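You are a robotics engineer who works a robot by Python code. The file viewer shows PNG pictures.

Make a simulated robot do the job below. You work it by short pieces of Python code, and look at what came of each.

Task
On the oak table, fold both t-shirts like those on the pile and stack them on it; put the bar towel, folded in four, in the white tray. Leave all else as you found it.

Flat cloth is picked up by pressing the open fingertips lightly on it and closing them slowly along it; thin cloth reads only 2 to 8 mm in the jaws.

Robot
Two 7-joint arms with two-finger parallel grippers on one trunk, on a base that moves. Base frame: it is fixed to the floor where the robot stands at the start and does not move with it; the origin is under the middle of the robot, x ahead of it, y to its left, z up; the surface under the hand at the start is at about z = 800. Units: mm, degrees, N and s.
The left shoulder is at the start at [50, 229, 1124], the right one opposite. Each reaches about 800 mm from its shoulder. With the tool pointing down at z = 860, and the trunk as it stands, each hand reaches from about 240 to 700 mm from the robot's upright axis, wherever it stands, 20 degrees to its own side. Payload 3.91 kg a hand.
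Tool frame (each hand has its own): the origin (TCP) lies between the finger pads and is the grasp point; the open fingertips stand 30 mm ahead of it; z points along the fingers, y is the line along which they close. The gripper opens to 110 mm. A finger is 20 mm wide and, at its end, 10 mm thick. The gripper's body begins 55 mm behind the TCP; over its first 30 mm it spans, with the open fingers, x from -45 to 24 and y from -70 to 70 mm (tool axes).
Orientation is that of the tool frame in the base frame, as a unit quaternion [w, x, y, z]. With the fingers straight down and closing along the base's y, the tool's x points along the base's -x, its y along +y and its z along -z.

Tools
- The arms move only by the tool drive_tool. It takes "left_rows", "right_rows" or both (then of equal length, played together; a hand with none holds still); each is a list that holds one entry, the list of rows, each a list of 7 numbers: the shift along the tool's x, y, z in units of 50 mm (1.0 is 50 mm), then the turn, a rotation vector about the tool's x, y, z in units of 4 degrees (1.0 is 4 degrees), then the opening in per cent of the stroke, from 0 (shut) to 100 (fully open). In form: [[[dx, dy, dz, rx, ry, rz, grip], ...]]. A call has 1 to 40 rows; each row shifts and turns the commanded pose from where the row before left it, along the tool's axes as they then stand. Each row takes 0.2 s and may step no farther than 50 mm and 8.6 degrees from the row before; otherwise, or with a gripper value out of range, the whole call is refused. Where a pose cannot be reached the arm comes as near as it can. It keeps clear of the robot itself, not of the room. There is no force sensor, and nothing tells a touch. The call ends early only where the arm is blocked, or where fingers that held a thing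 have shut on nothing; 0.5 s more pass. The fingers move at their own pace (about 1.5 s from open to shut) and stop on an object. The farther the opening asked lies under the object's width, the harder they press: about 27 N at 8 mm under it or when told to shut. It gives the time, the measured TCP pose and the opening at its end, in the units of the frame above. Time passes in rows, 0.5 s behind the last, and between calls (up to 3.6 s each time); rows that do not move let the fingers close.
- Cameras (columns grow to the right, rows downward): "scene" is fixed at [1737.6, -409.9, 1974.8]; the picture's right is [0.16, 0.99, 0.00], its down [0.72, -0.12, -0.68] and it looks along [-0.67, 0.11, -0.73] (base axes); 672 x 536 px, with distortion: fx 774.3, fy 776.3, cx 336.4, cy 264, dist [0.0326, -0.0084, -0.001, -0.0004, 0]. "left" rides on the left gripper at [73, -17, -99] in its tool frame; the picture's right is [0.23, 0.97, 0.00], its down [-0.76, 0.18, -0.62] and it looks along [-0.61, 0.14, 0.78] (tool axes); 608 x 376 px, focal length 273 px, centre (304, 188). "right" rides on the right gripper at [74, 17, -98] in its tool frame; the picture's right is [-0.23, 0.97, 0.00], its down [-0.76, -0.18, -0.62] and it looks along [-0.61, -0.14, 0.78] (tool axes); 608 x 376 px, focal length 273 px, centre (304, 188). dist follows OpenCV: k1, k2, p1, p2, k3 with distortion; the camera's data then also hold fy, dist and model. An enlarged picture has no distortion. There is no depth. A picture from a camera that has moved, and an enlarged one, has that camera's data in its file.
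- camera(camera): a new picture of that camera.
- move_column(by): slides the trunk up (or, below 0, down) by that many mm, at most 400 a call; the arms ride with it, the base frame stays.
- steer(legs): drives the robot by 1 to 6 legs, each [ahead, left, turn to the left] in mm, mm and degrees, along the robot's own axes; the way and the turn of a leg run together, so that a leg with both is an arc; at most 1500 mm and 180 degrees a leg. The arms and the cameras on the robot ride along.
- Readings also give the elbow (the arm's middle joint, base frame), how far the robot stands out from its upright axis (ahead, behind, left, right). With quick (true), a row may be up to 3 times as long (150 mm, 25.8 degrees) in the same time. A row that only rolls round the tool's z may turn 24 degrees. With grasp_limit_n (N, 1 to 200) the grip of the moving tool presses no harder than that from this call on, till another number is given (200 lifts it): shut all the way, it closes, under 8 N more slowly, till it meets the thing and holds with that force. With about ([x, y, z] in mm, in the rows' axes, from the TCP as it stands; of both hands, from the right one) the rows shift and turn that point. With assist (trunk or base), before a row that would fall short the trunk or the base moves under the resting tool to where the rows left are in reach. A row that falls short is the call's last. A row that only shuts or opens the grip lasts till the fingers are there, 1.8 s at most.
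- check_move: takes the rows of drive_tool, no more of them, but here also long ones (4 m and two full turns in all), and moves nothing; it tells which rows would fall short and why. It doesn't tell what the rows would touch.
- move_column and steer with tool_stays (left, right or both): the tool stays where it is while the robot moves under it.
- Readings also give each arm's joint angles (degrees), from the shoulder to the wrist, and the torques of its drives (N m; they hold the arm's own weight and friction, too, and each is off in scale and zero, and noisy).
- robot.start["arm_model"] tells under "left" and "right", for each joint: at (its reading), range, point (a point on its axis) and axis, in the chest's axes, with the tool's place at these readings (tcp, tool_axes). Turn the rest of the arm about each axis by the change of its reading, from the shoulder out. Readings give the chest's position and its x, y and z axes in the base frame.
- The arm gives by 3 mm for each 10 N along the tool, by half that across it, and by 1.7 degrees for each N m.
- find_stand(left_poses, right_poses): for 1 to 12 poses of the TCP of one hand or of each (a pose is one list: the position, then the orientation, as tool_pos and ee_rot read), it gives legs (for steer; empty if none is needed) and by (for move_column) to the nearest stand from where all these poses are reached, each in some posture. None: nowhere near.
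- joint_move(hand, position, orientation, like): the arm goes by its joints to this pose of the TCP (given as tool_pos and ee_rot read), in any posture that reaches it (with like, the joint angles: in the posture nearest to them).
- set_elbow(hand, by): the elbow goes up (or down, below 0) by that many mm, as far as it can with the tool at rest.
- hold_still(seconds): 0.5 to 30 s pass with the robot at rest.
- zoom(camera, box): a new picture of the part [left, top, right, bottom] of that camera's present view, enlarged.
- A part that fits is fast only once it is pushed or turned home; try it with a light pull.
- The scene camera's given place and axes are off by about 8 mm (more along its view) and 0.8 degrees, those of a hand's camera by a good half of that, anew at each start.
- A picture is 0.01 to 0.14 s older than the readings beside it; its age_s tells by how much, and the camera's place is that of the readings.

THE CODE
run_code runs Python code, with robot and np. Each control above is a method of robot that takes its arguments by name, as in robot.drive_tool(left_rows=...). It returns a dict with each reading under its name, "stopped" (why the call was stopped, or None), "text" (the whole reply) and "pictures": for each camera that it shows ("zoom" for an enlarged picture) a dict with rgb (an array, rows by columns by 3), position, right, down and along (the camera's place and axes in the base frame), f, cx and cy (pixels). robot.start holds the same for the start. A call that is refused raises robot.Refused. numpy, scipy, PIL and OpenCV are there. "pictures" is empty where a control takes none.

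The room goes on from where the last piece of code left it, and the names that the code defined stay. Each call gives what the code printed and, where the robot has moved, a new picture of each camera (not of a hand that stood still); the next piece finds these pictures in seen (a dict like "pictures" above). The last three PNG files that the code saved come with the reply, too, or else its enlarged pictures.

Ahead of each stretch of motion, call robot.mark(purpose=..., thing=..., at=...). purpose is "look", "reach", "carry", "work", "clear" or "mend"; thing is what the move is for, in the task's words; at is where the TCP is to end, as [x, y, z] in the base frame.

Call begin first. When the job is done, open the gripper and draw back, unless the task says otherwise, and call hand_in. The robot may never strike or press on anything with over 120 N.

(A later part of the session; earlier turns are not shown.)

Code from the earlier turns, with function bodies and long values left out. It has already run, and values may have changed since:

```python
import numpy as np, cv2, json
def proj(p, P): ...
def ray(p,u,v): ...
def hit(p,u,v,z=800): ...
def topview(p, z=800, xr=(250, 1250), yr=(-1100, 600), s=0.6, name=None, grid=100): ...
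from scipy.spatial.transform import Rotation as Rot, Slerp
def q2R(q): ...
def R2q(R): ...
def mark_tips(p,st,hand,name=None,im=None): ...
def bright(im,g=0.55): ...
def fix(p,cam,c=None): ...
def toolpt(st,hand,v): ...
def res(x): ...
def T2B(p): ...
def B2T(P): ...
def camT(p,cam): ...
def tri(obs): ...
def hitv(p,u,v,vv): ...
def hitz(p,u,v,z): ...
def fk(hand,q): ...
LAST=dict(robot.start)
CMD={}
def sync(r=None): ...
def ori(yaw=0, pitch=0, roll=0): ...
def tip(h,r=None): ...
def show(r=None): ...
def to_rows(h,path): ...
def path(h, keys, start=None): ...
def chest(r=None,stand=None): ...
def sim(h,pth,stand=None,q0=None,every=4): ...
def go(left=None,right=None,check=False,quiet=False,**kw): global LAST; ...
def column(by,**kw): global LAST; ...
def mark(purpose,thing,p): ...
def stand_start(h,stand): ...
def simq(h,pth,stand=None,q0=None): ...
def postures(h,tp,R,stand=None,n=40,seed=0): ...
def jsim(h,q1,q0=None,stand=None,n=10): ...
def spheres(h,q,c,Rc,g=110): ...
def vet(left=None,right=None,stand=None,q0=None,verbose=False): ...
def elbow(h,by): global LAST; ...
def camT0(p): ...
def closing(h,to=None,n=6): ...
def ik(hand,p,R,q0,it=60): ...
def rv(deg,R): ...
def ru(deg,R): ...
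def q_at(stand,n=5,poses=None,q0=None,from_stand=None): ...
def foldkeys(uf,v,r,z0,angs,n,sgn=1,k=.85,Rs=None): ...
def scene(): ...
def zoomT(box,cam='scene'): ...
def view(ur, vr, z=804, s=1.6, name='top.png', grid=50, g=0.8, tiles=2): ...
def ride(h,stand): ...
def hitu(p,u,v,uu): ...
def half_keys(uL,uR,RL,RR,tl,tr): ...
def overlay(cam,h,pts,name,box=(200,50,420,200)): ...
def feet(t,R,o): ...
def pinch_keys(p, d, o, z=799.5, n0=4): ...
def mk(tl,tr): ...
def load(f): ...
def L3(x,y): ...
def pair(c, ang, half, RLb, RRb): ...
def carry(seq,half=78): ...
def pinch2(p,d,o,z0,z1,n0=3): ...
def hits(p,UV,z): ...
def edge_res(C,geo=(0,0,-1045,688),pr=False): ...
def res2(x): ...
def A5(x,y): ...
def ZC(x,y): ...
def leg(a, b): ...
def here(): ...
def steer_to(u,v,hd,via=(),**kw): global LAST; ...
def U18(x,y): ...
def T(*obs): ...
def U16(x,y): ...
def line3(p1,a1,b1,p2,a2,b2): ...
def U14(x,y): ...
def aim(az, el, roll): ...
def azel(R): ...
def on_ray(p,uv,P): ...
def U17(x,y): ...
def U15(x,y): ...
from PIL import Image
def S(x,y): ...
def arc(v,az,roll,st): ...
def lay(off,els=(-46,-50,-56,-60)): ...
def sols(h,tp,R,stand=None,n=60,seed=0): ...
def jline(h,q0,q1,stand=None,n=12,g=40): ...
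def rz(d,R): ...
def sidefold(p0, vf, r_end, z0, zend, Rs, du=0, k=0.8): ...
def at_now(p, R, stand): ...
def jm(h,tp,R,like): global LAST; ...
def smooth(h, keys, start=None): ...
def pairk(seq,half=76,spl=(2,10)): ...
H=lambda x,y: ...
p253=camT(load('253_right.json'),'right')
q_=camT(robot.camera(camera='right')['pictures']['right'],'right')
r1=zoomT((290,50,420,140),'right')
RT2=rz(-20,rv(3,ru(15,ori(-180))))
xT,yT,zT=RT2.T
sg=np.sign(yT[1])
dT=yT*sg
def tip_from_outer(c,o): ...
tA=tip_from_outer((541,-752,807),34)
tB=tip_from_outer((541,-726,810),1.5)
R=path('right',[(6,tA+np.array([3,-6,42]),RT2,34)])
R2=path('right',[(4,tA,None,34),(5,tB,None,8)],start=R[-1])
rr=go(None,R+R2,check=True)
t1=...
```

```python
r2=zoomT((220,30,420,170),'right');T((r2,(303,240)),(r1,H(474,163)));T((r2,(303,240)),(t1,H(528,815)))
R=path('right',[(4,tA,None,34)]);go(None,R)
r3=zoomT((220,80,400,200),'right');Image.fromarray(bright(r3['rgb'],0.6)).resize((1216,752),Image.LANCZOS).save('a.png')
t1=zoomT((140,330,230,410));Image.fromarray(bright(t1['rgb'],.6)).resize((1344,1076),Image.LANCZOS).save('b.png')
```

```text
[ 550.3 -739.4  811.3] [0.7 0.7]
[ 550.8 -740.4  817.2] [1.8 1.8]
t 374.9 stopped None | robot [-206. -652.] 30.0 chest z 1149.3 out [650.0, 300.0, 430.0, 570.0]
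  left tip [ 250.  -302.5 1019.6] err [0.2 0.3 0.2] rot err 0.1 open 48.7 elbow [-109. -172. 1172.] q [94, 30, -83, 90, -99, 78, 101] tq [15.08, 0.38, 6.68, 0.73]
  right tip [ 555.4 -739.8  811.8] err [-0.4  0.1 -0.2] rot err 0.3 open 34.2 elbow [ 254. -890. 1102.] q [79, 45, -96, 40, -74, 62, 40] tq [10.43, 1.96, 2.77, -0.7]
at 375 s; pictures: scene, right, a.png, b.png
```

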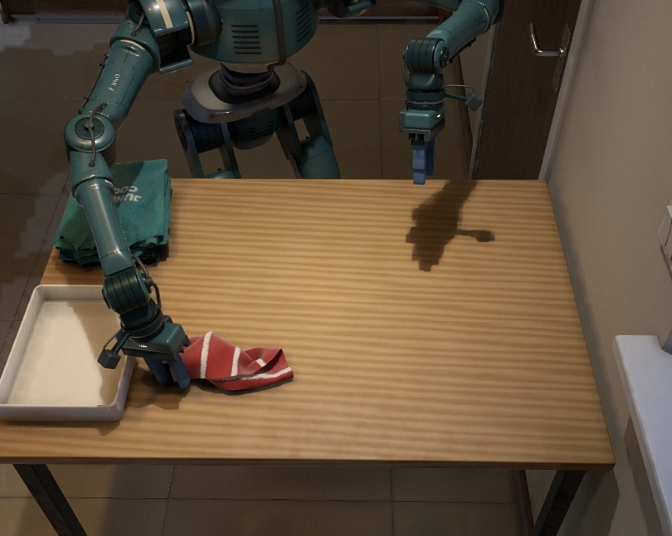

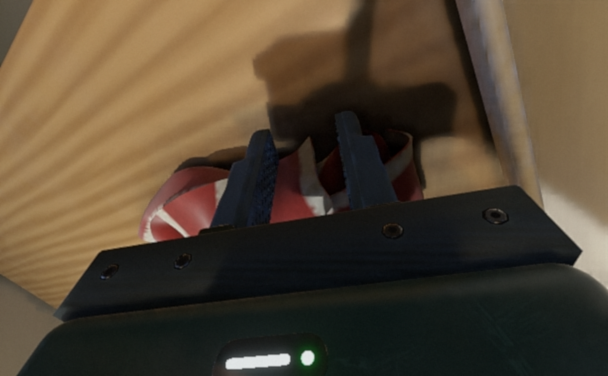

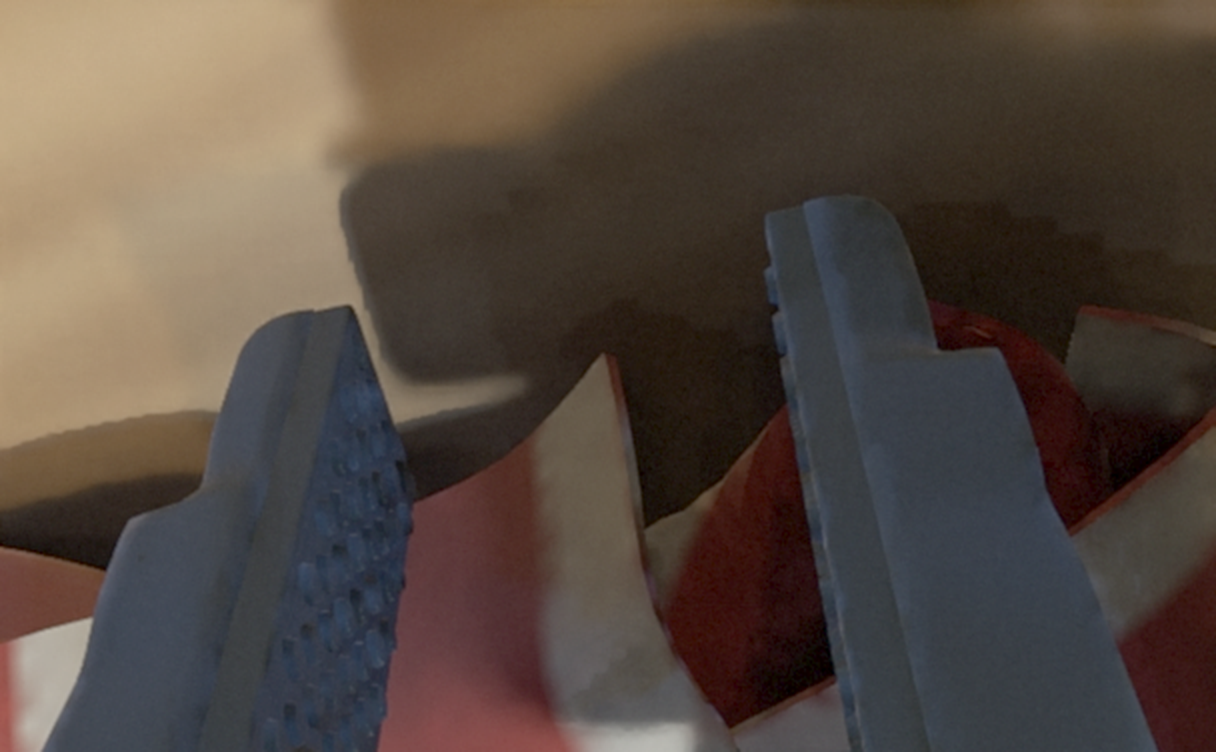

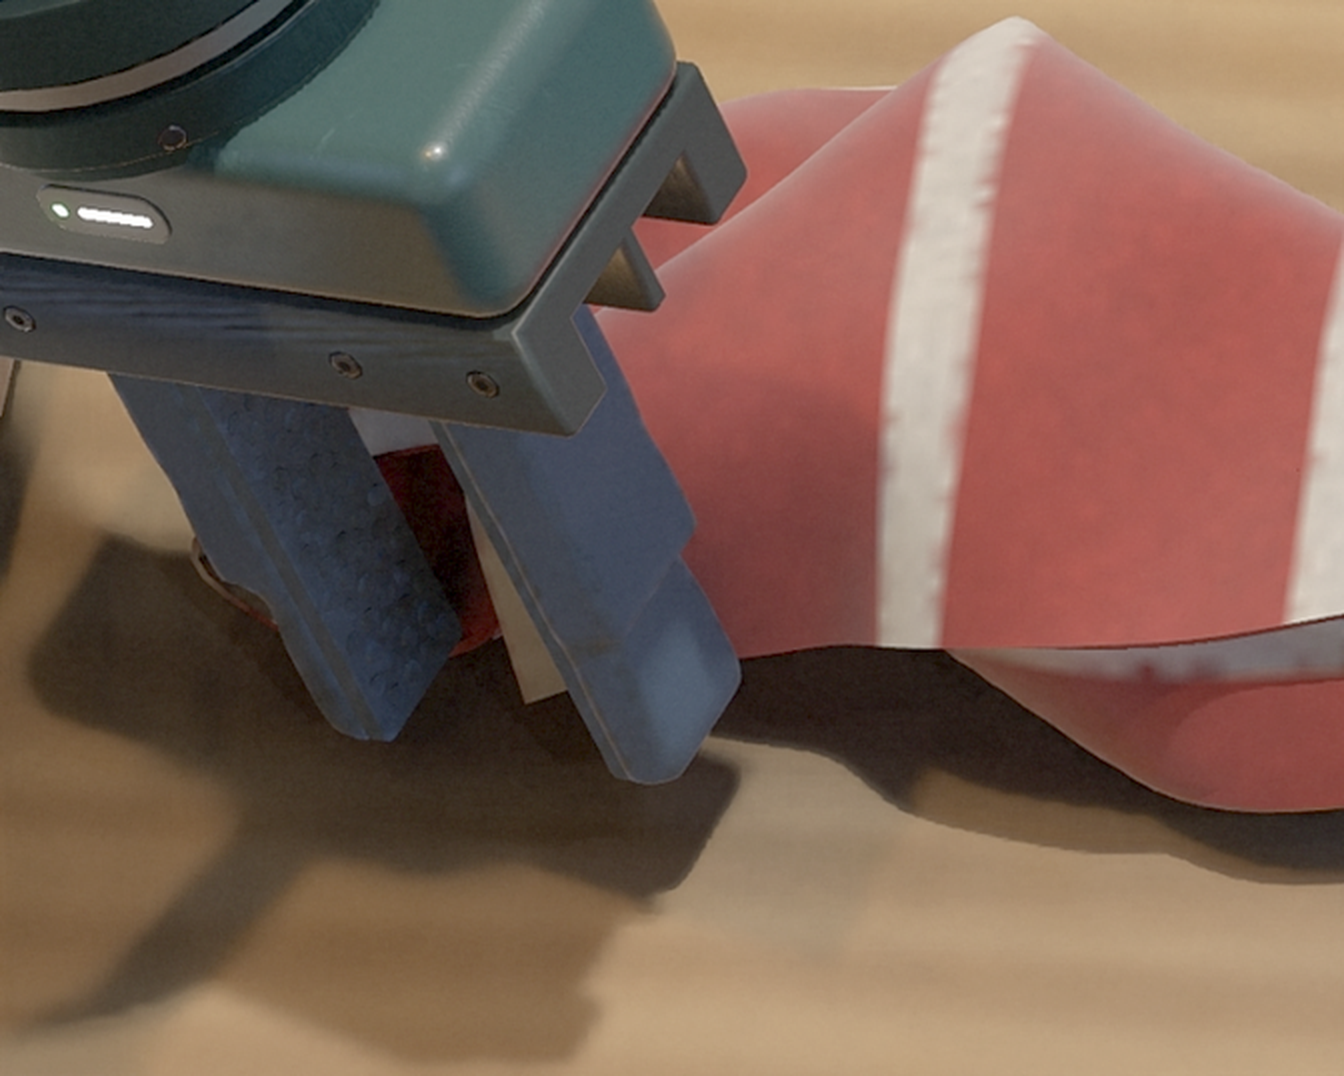

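```python
R=path('right',[(3,(554.5,-735,810),None,22),(3,(551,-730,808.5),None,12),(1,None,None,0),(2,None,None,0)]);go(None,R)
r3=zoomT((220,80,400,200),'right');Image.fromarray(bright(r3['rgb'],0.6)).resize((1216,752),Image.LANCZOS).save('a.png')
t1=zoomT((140,330,230,410));Image.fromarray(bright(t1['rgb'],.6)).resize((1344,1076),Image.LANCZOS).save('b.png')
```

```text
t 381.7 stopped None | robot [-206. -652.] 30.0 chest z 1149.3 out [650.0, 300.0, 430.0, 560.0]
  left tip [ 250.  -302.6 1019.6] err [0.2 0.2 0.2] rot err 0.0 open 48.7 elbow [-109. -172. 1172.] q [94, 30, -83, 90, -99, 78, 101] tq [15.15, 0.39, 6.49, 0.57]
  right tip [ 550.8 -730.   808.6] err [-0.2 -0.   0.1] rot err 0.4 open 2.3 elbow [ 253. -890. 1101.] q [79, 45, -97, 42, -75, 61, 42] tq [10.38, 1.62, 2.9, -0.83]
at 382 s; pictures: scene, right, a.png, b.png
```

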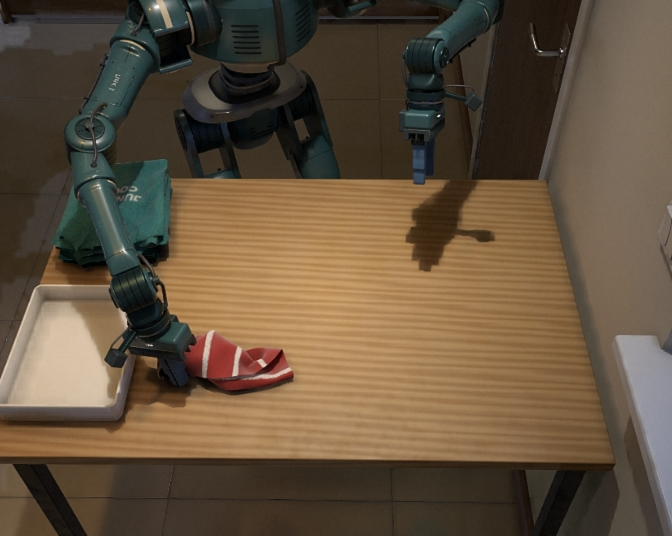

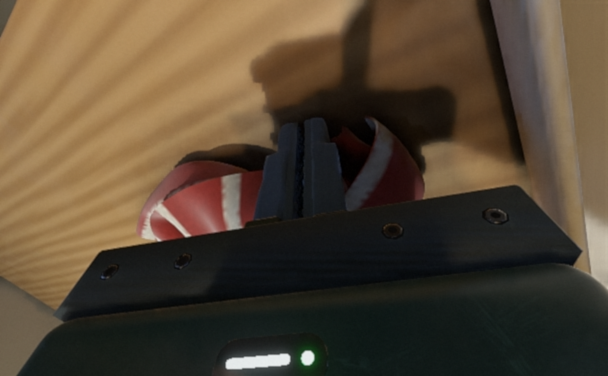

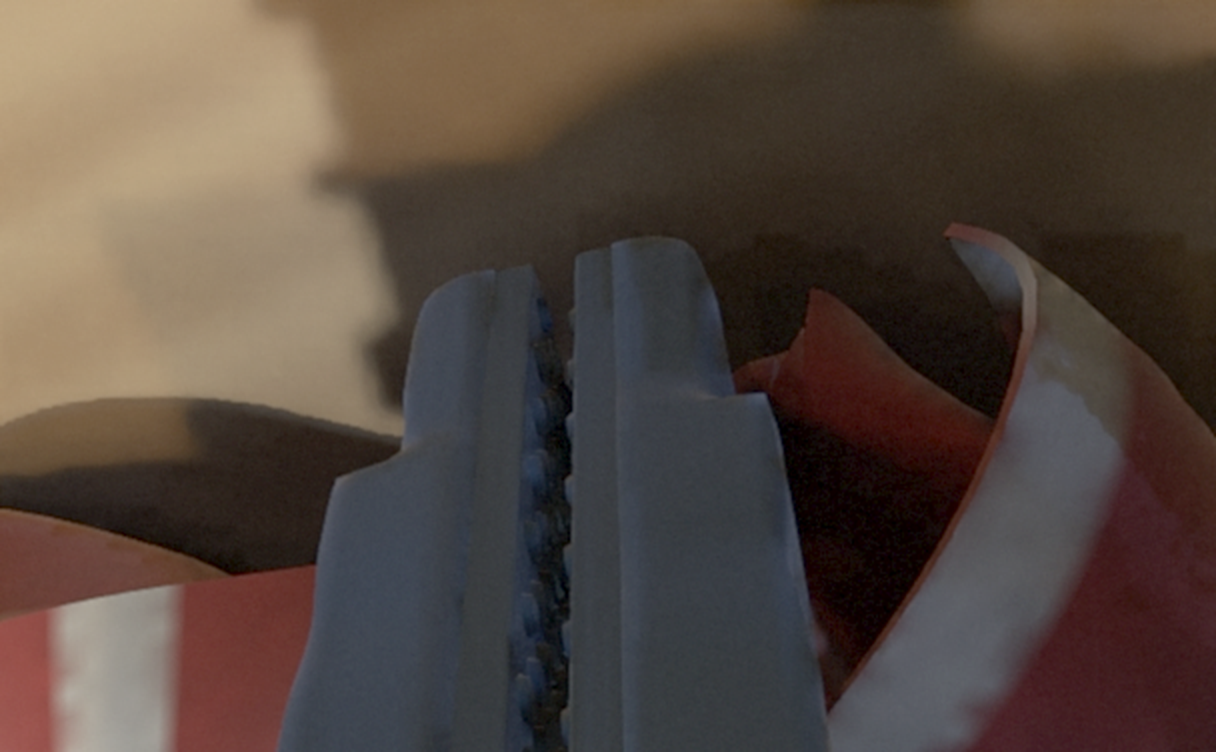

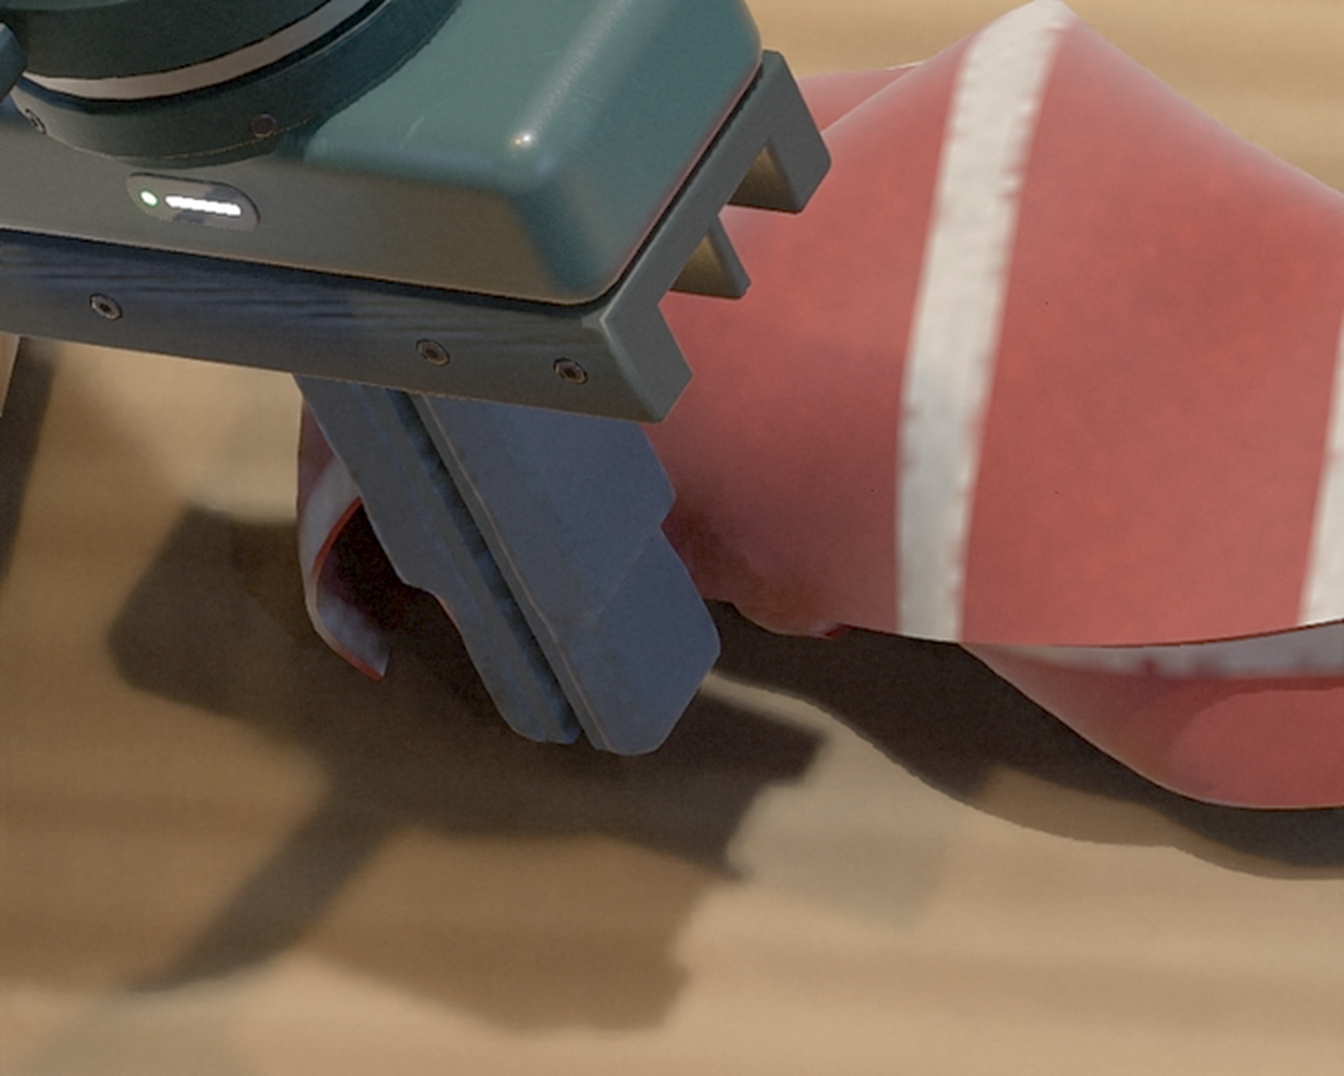

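```python
mark('work','bar towel',(300,-600,1200))
R=path('right',[(3,(548,-728,850),None,None),(5,(505,-700,960),None,None)]);vet(None,R);go(None,R)
t1=zoomT((110,260,310,410));Image.fromarray(bright(t1['rgb'],.6)).resize((1344,1076),Image.LANCZOS).save('b.png')
l1=zoomT((330,60,600,260),'left');Image.fromarray(bright(l1['rgb'],.6)).resize((1216,752),Image.LANCZOS).save('a.png')
```

```text
ik err L/R [0.  0.2] | clear hands 408@7 wall 137@0 handle/sill 158 table 83 | joint margin [38. 40.]
  end q [ 94.  30. -83.  90. -99.  78. 101.] [ 97.  55. -98.  68. -81.  75.  62.] elbows [-109. -172. 1171.] [ 242. -939. 1172.]
t 383.8 stopped None | robot [-206. -652.] 30.0 chest z 1149.4 out [630.0, 300.0, 430.0, 530.0]
  left tip [ 250.2 -302.8 1019.7] err [ 0.3 -0.   0.3] rot err 0.2 open 48.7 elbow [-109. -172. 1172.] q [94, 30, -83, 90, -99, 78, 101] tq [14.72, 0.76, 6.57, 0.98]
  right tip [ 504.8 -700.2  959.6] err [-0.2 -0.2 -0.4] rot err 0.4 open 2.3 elbow [ 242. -939. 1174.] q [98, 55, -99, 68, -80, 75, 61] tq [9.22, -1.09, 4.31, -0.87]
at 385 s; pictures: scene, right, b.png, a.png
```

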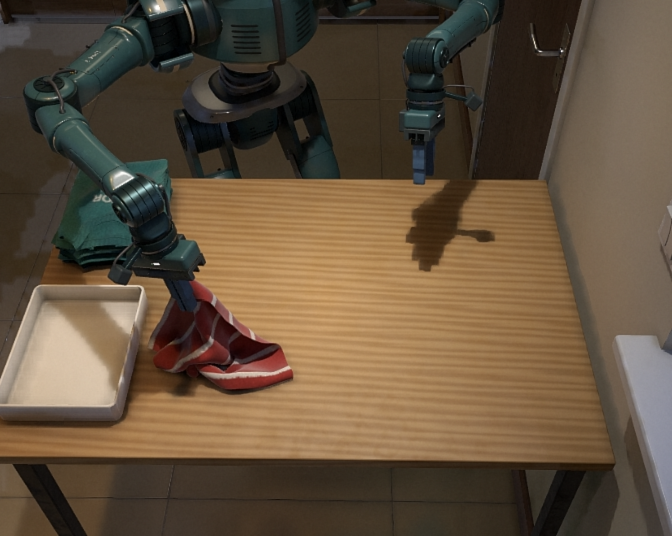

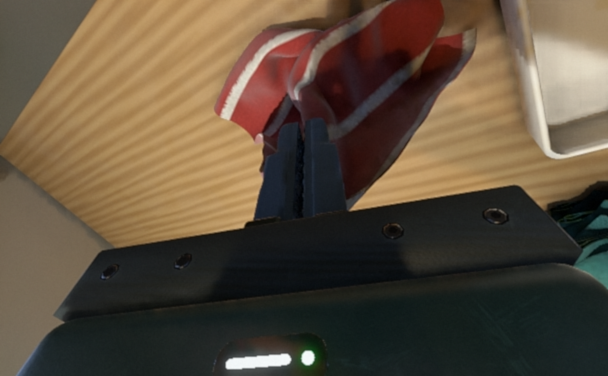

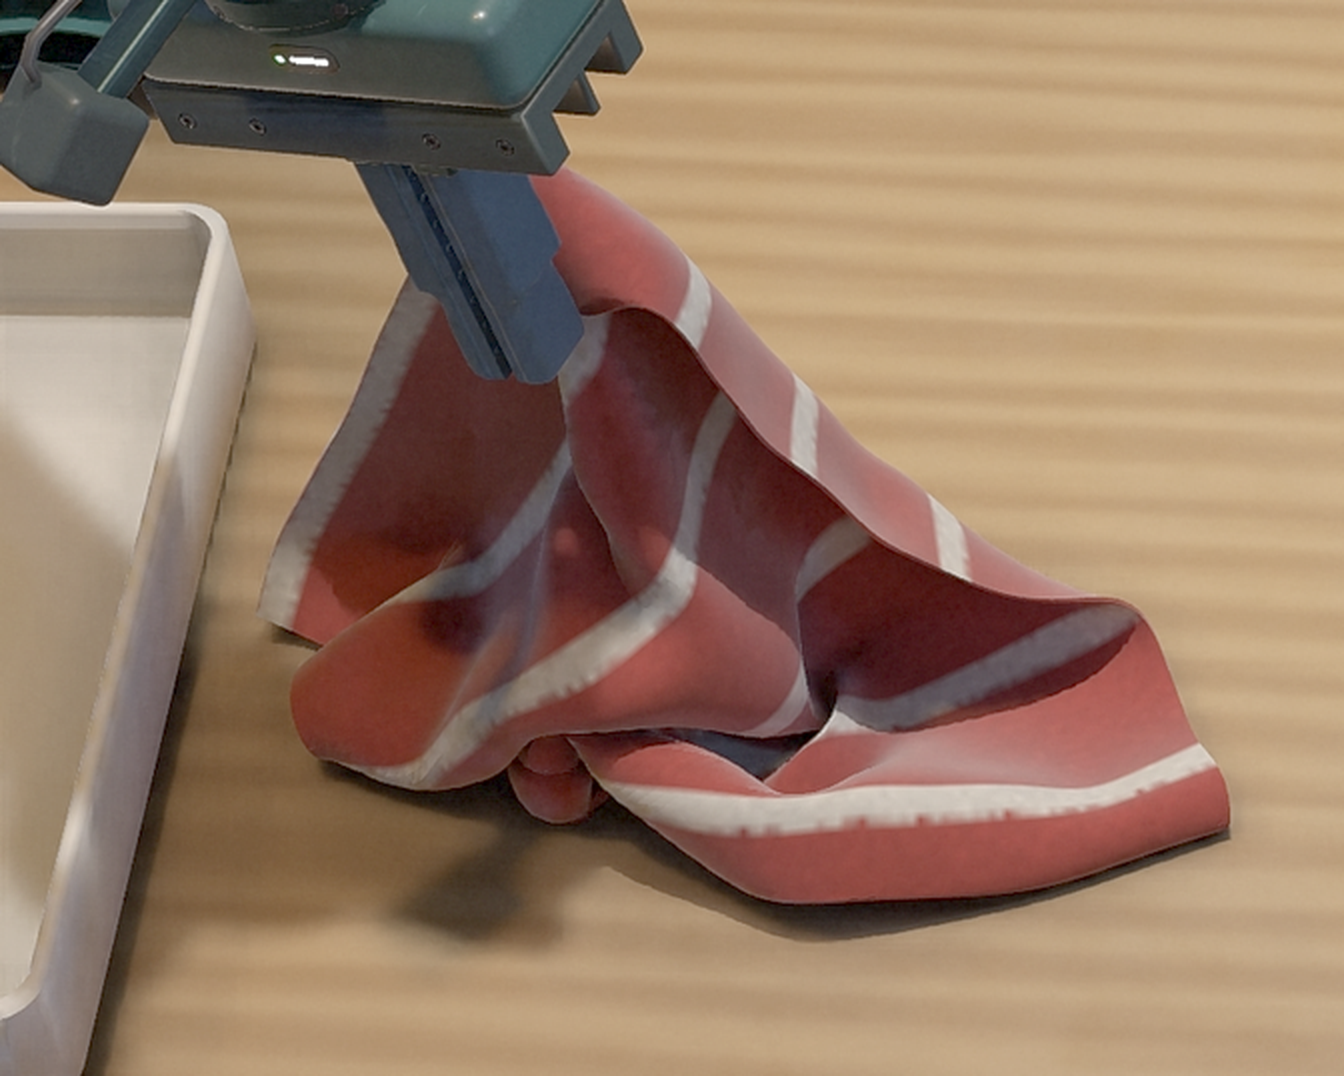

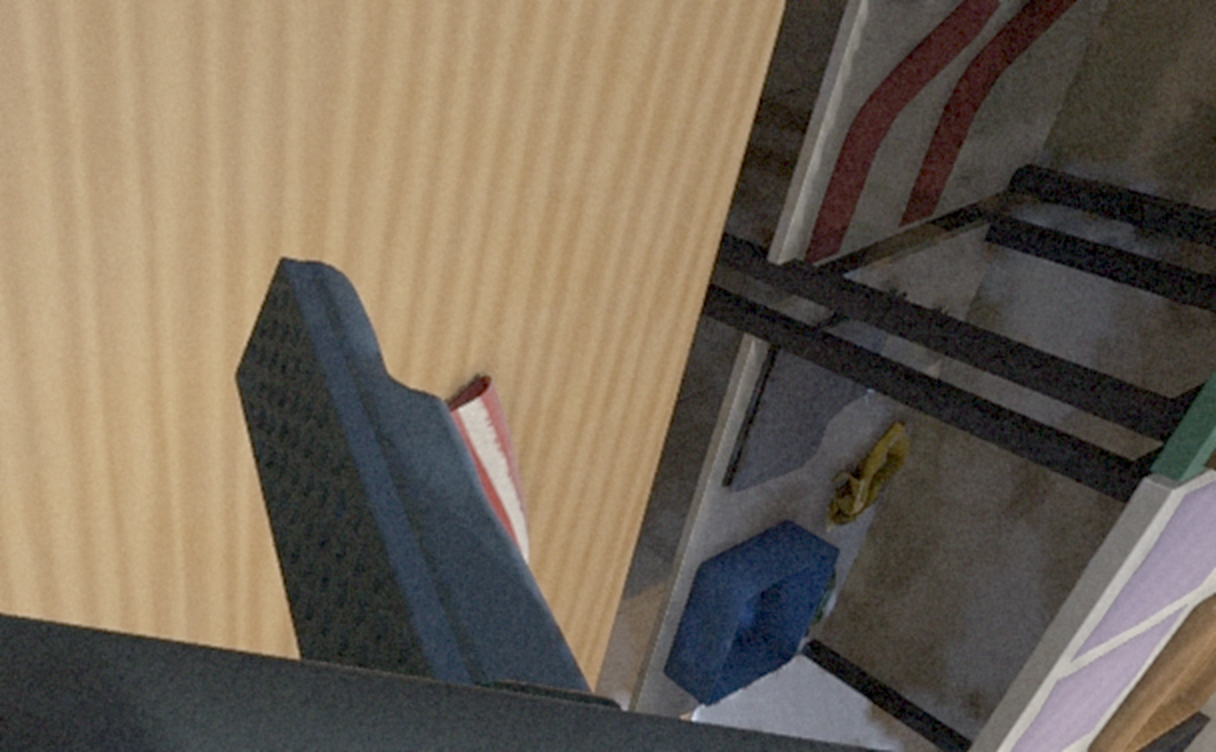

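```python
RT3=rz(10,rv(18,ru(20,ori(-180))))
R=path('right',[(5,(430,-650,1090),rz(-5,rv(10,ru(18,ori(-180)))),None),(6,(330,-570,1210),RT3,None)])
RLa=aim(-35,-35,-60)
L=path('left',[(11,(215,-350,1010),RLa,50)])
vet(L,R);rr=go(L,R,check=True)
if 'every row' in rr['text']:
    go(L,R)
    t1=zoomT((150,90,400,380));Image.fromarray(bright(t1['rgb'],.6)).resize((1344,1076),Image.LANCZOS).save('b.png')
```

```text
ik err L/R [0. 0.] | clear hands 274@10 wall 98@10 handle/sill 71 table 216 | joint margin [36. 25.]
  end q [ 76.  50. -75. 108. -87.  43.  47.] [123.  47. -87.  93. -75.  90.  66.] elbows [-209. -133. 1103.] [ 224. -918. 1272.]
max step 32.9 mm 4.8 deg
every row is in reach
t 388.0 stopped None | robot [-206. -652.] 30.0 chest z 1149.6 out [560.0, 300.0, 520.0, 510.0]
  left tip [ 215.3 -349.4 1010.1] err [0.3 0.6 0.1] rot err 0.2 open 48.7 elbow [-209. -133. 1100.] q [75, 50, -74, 108, -87, 43, 46] tq [13.13, 1.14, 6.84, 2.1]
  right tip [ 329.5 -569.9 1210.2] err [-0.5  0.1  0.2] rot err 0.2 open 2.3 elbow [ 225. -916. 1270.] q [122, 47, -86, 93, -75, 91, 67] tq [8.07, -1.87, 4.14, -2.27]
at 389 s; pictures: scene, right, left, b.png
```

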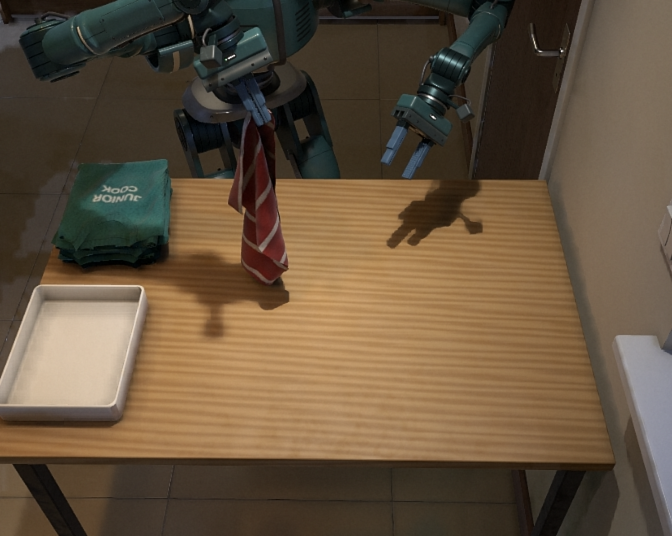

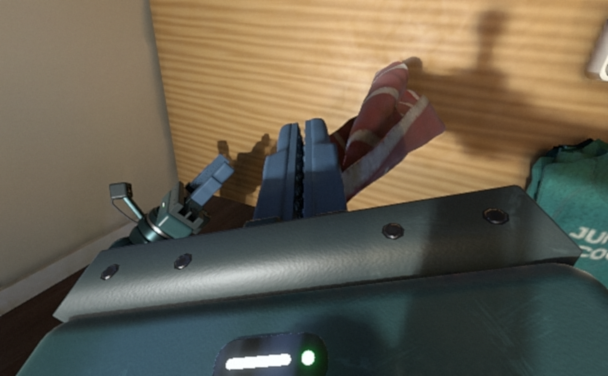

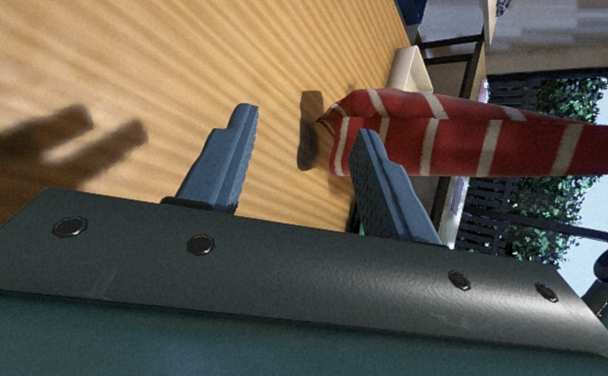

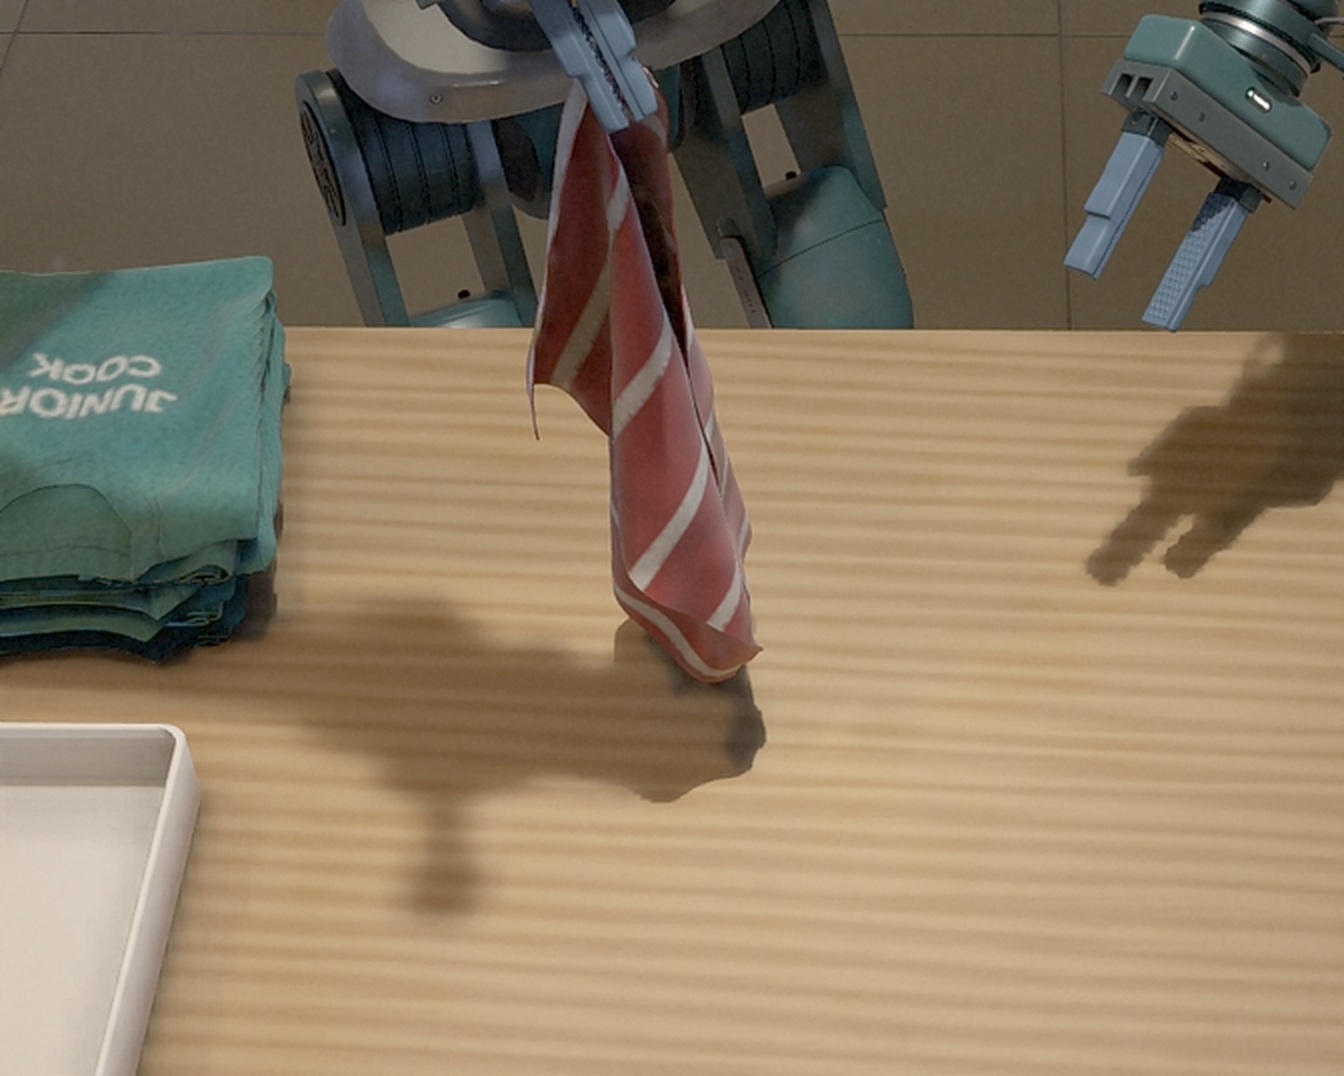

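```python
t1=zoomT((205,90,315,200));Image.fromarray(bright(t1['rgb'],.5)).resize((1344,1076),Image.LANCZOS).save('a.png')
t2=zoomT((205,180,325,300));Image.fromarray(bright(t2['rgb'],.6)).resize((1344,1076),Image.LANCZOS).save('b.png')
l1=zoomT((290,40,608,230),'left');r1=zoomT((300,40,470,210),'right')
Image.fromarray(np.vstack([np.array(Image.fromarray(bright(x['rgb'],.55)).resize((1216,752),Image.LANCZOS)) for x in (l1,r1)])).save('c.png')
```

```text
at 393 s; pictures: a.png, b.png, c.png
```

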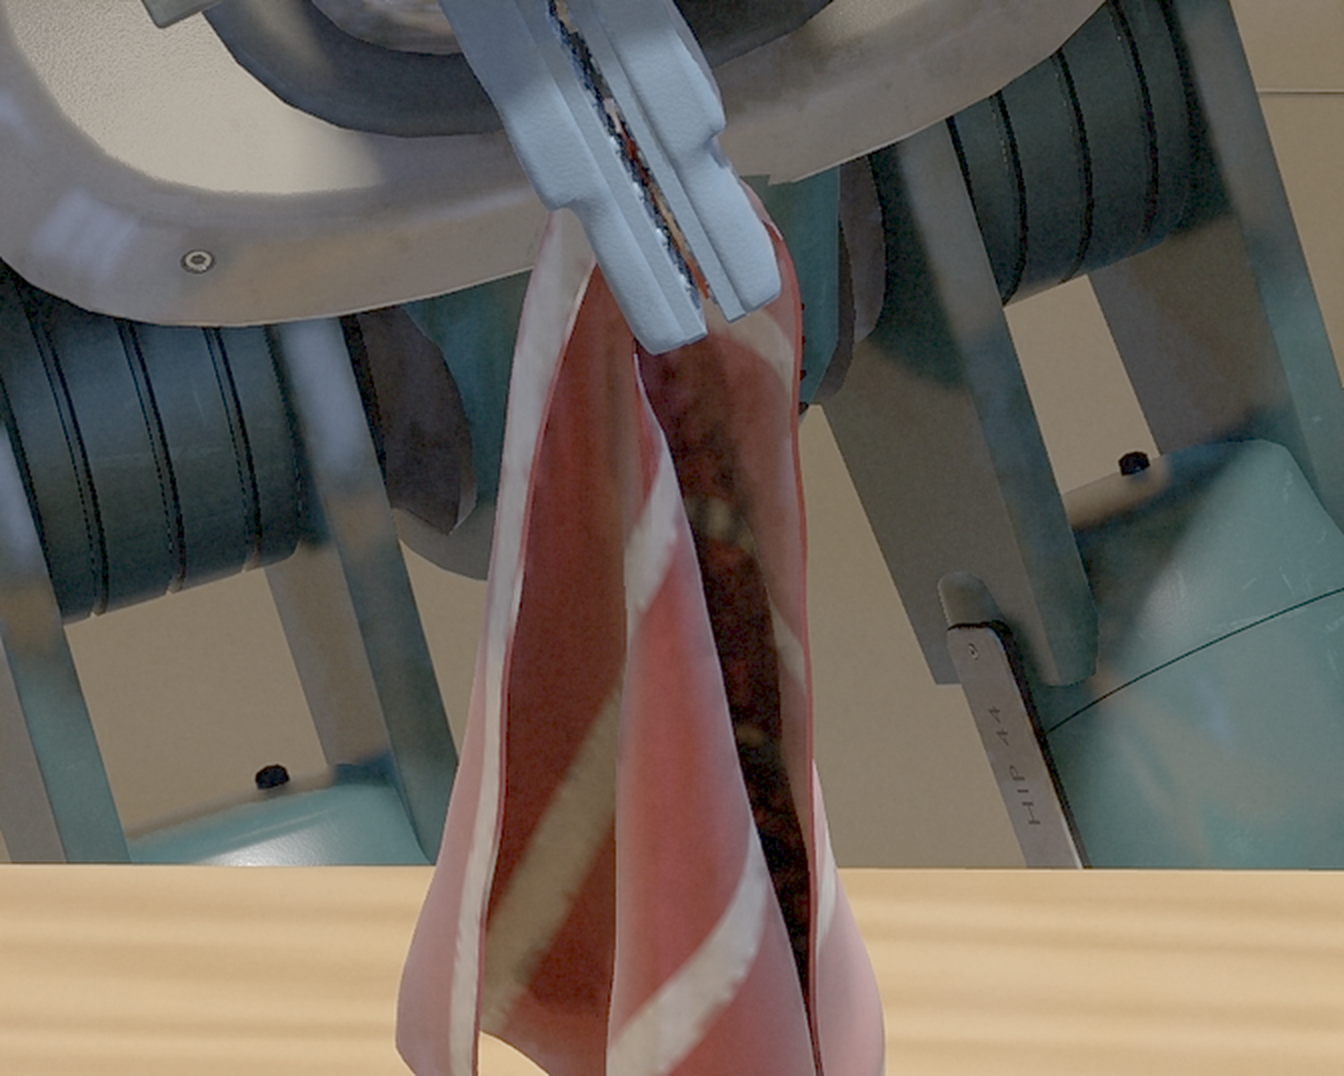

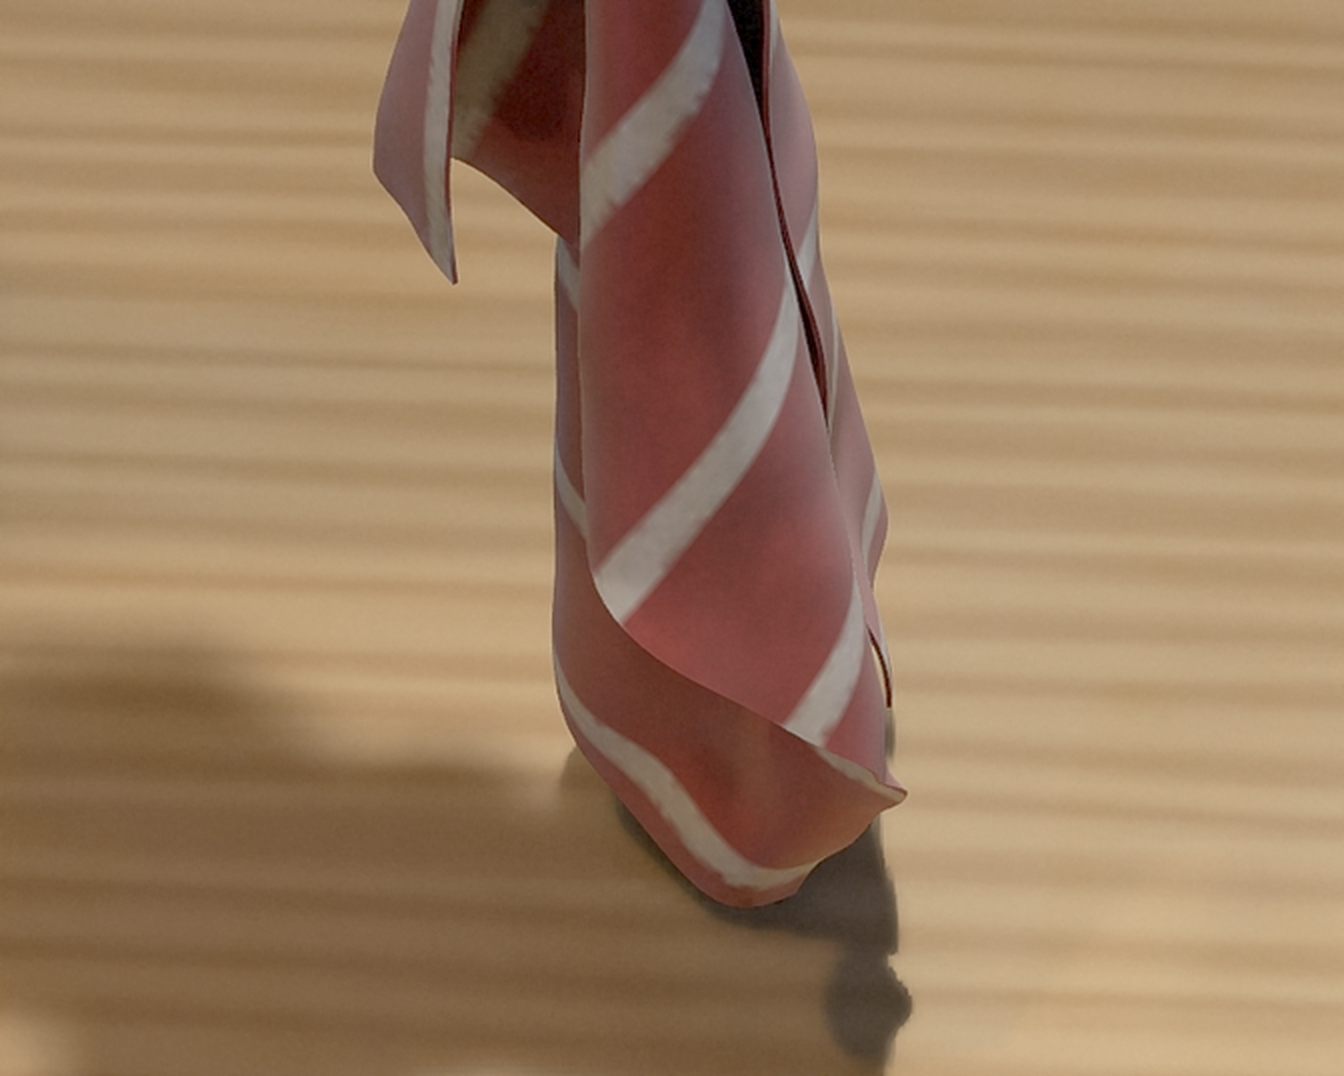

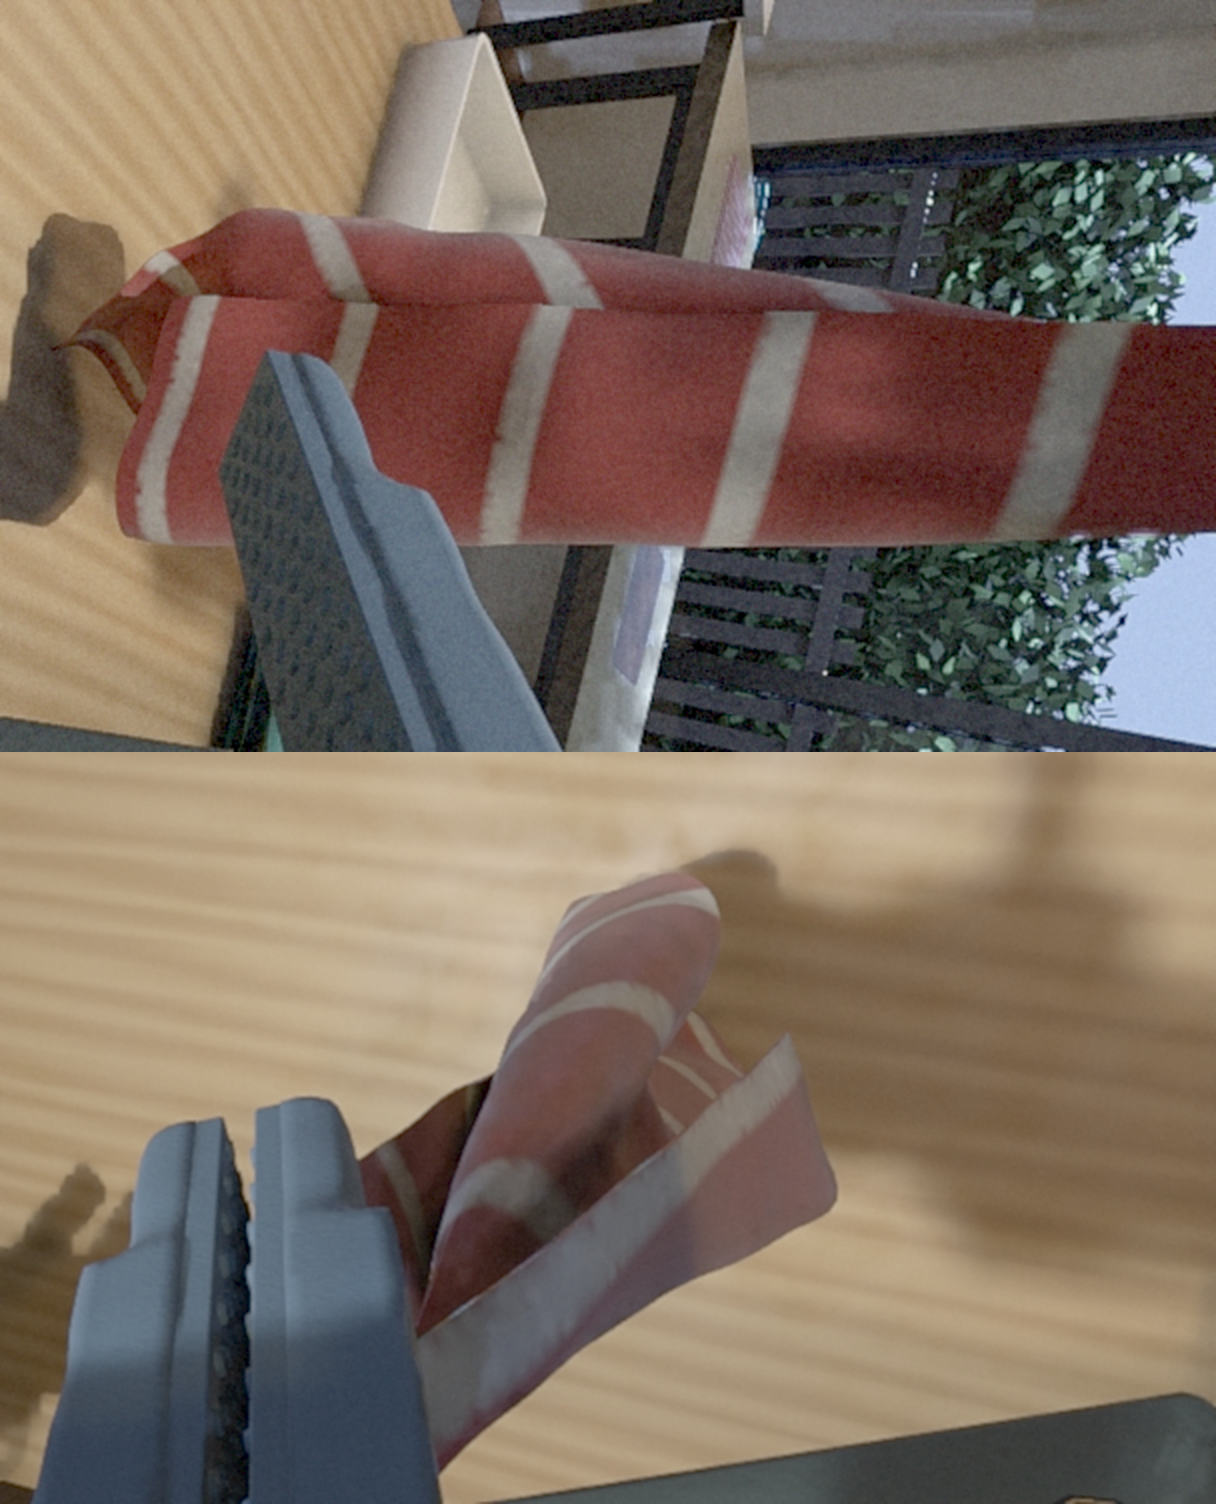

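```python
print('A2',end=' ');A2=T((t2,H(457,283)),(r1,H(787,283)))
print('A2 side bend',end=' ');T((t2,H(375,172)),(r1,H(835,450)))
print('B1',end=' ');B1=T((t2,H(890,705)),(l1,H(188,295)))
print('edge tip',end=' ');T((t2,H(905,795)),(l1,H(122,296)))
print('B2',end=' ');B2=T((t2,H(750,905)),(l1,H(55,348)))
for y,(a,b) in enumerate([(205,296),(360,303),(553,306),(790,312),(1095,324)]):
    print(hitu(l1,a/2,b/2,B1[0]).round(0))
print('pinch',tip('right',LAST))
```

```text
A2 [ 326.1 -627.1 1013.5] [1.6 1.6]
A2 side bend [ 285.3 -648.4 1005.1] [1.3 1.3]
B1 [ 324.7 -548.6  893.7] [2.2 2.2]
edge tip [ 323.8 -547.3  864.9] [2.5 2.5]
B2 [ 313.2 -582.4  813.1] [0.8 0.8]
[ 325. -553.  900.]
[ 325. -558.  958.]
[ 325. -559. 1019.]
[ 325. -561. 1079.]
[ 325. -566. 1140.]
pinch [ 329.5204168  -569.86203415 1210.23927145]
at 393 s; pictures: none, as the robot has not moved
```

```python
RT4=RT3@Rot.from_euler('z',-92,degrees=True).as_matrix()
R=path('right',[(13,(240,-610,1210),RT4,None),(3,(240,-610,1194),None,None)])
RLg=aim(-62,-8,0);a2=np.array([282,-612,1000.])
L=path('left',[(13,a2-150*RLg[:,2],RLg,34),(3,a2-130*RLg[:,2],None,None)])
vet(L,R);rr=go(L,R,check=True)
if 'every row' in rr['text']:
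    mark('reach','bar towel',a2)
    go(L,R)
```

```text
ik err L/R [0.1 0.2] | clear hands 197@15 wall 99@0 handle/sill 57 table 162 | joint margin [33. 25.]
  end q [ 50.  29. -55.  99. -62.  44. -58.] [132.  57. -91. 115. -68.  88. -13.] elbows [-155. -202.  981.] [ 198. -973. 1275.]
max step 13.4 mm 7.1 deg
every row is in reach
t 397.0 stopped None | robot [-206. -652.] 30.0 chest z 1150.6 out [510.0, 300.0, 440.0, 540.0]
  left tip [ 220.8 -498.2 1018.4] err [-0.7  0.1  0.3] rot err 0.3 open 33.9 elbow [-155. -204.  979.] q [50, 29, -55, 98, -62, 45, -58] tq [13.02, 1.1, 5.83, 4.32]
  right tip [ 239.7 -609.9 1193.6] err [-0.3  0.1 -0.4] rot err 0.2 open 2.0 elbow [ 216. -959. 1250.] q [120, 56, -76, 115, -72, 94, -11] tq [6.22, -1.54, 3.54, -2.83]
at 397 s; pictures: scene, right, left
```

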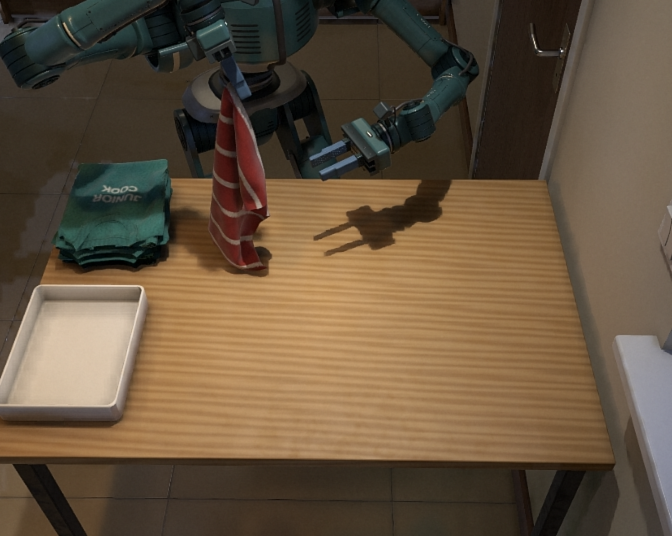

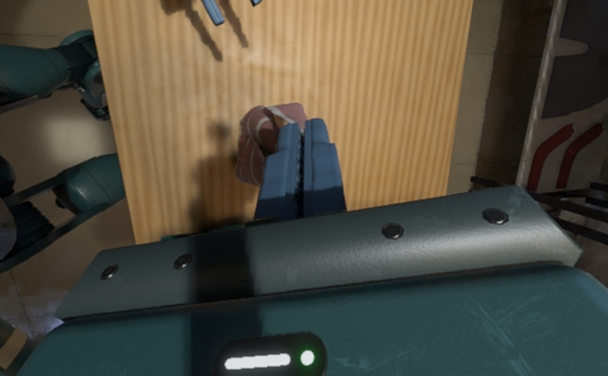

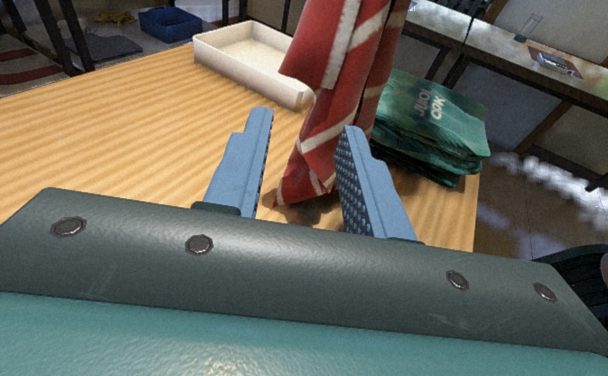

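```python
t2=zoomT((190,150,310,280));Image.fromarray(bright(t2['rgb'],.6)).resize((1344,1076),Image.LANCZOS).save('b.png')
l1=zoomT((240,0,440,130),'left');r1=zoomT((210,80,340,190),'right')
Image.fromarray(np.vstack([np.array(Image.fromarray(bright(x['rgb'],.55)).resize((1216,752),Image.LANCZOS)) for x in (l1,r1)])).save('c.png')
```

```text
at 400 s; pictures: b.png, c.png
```

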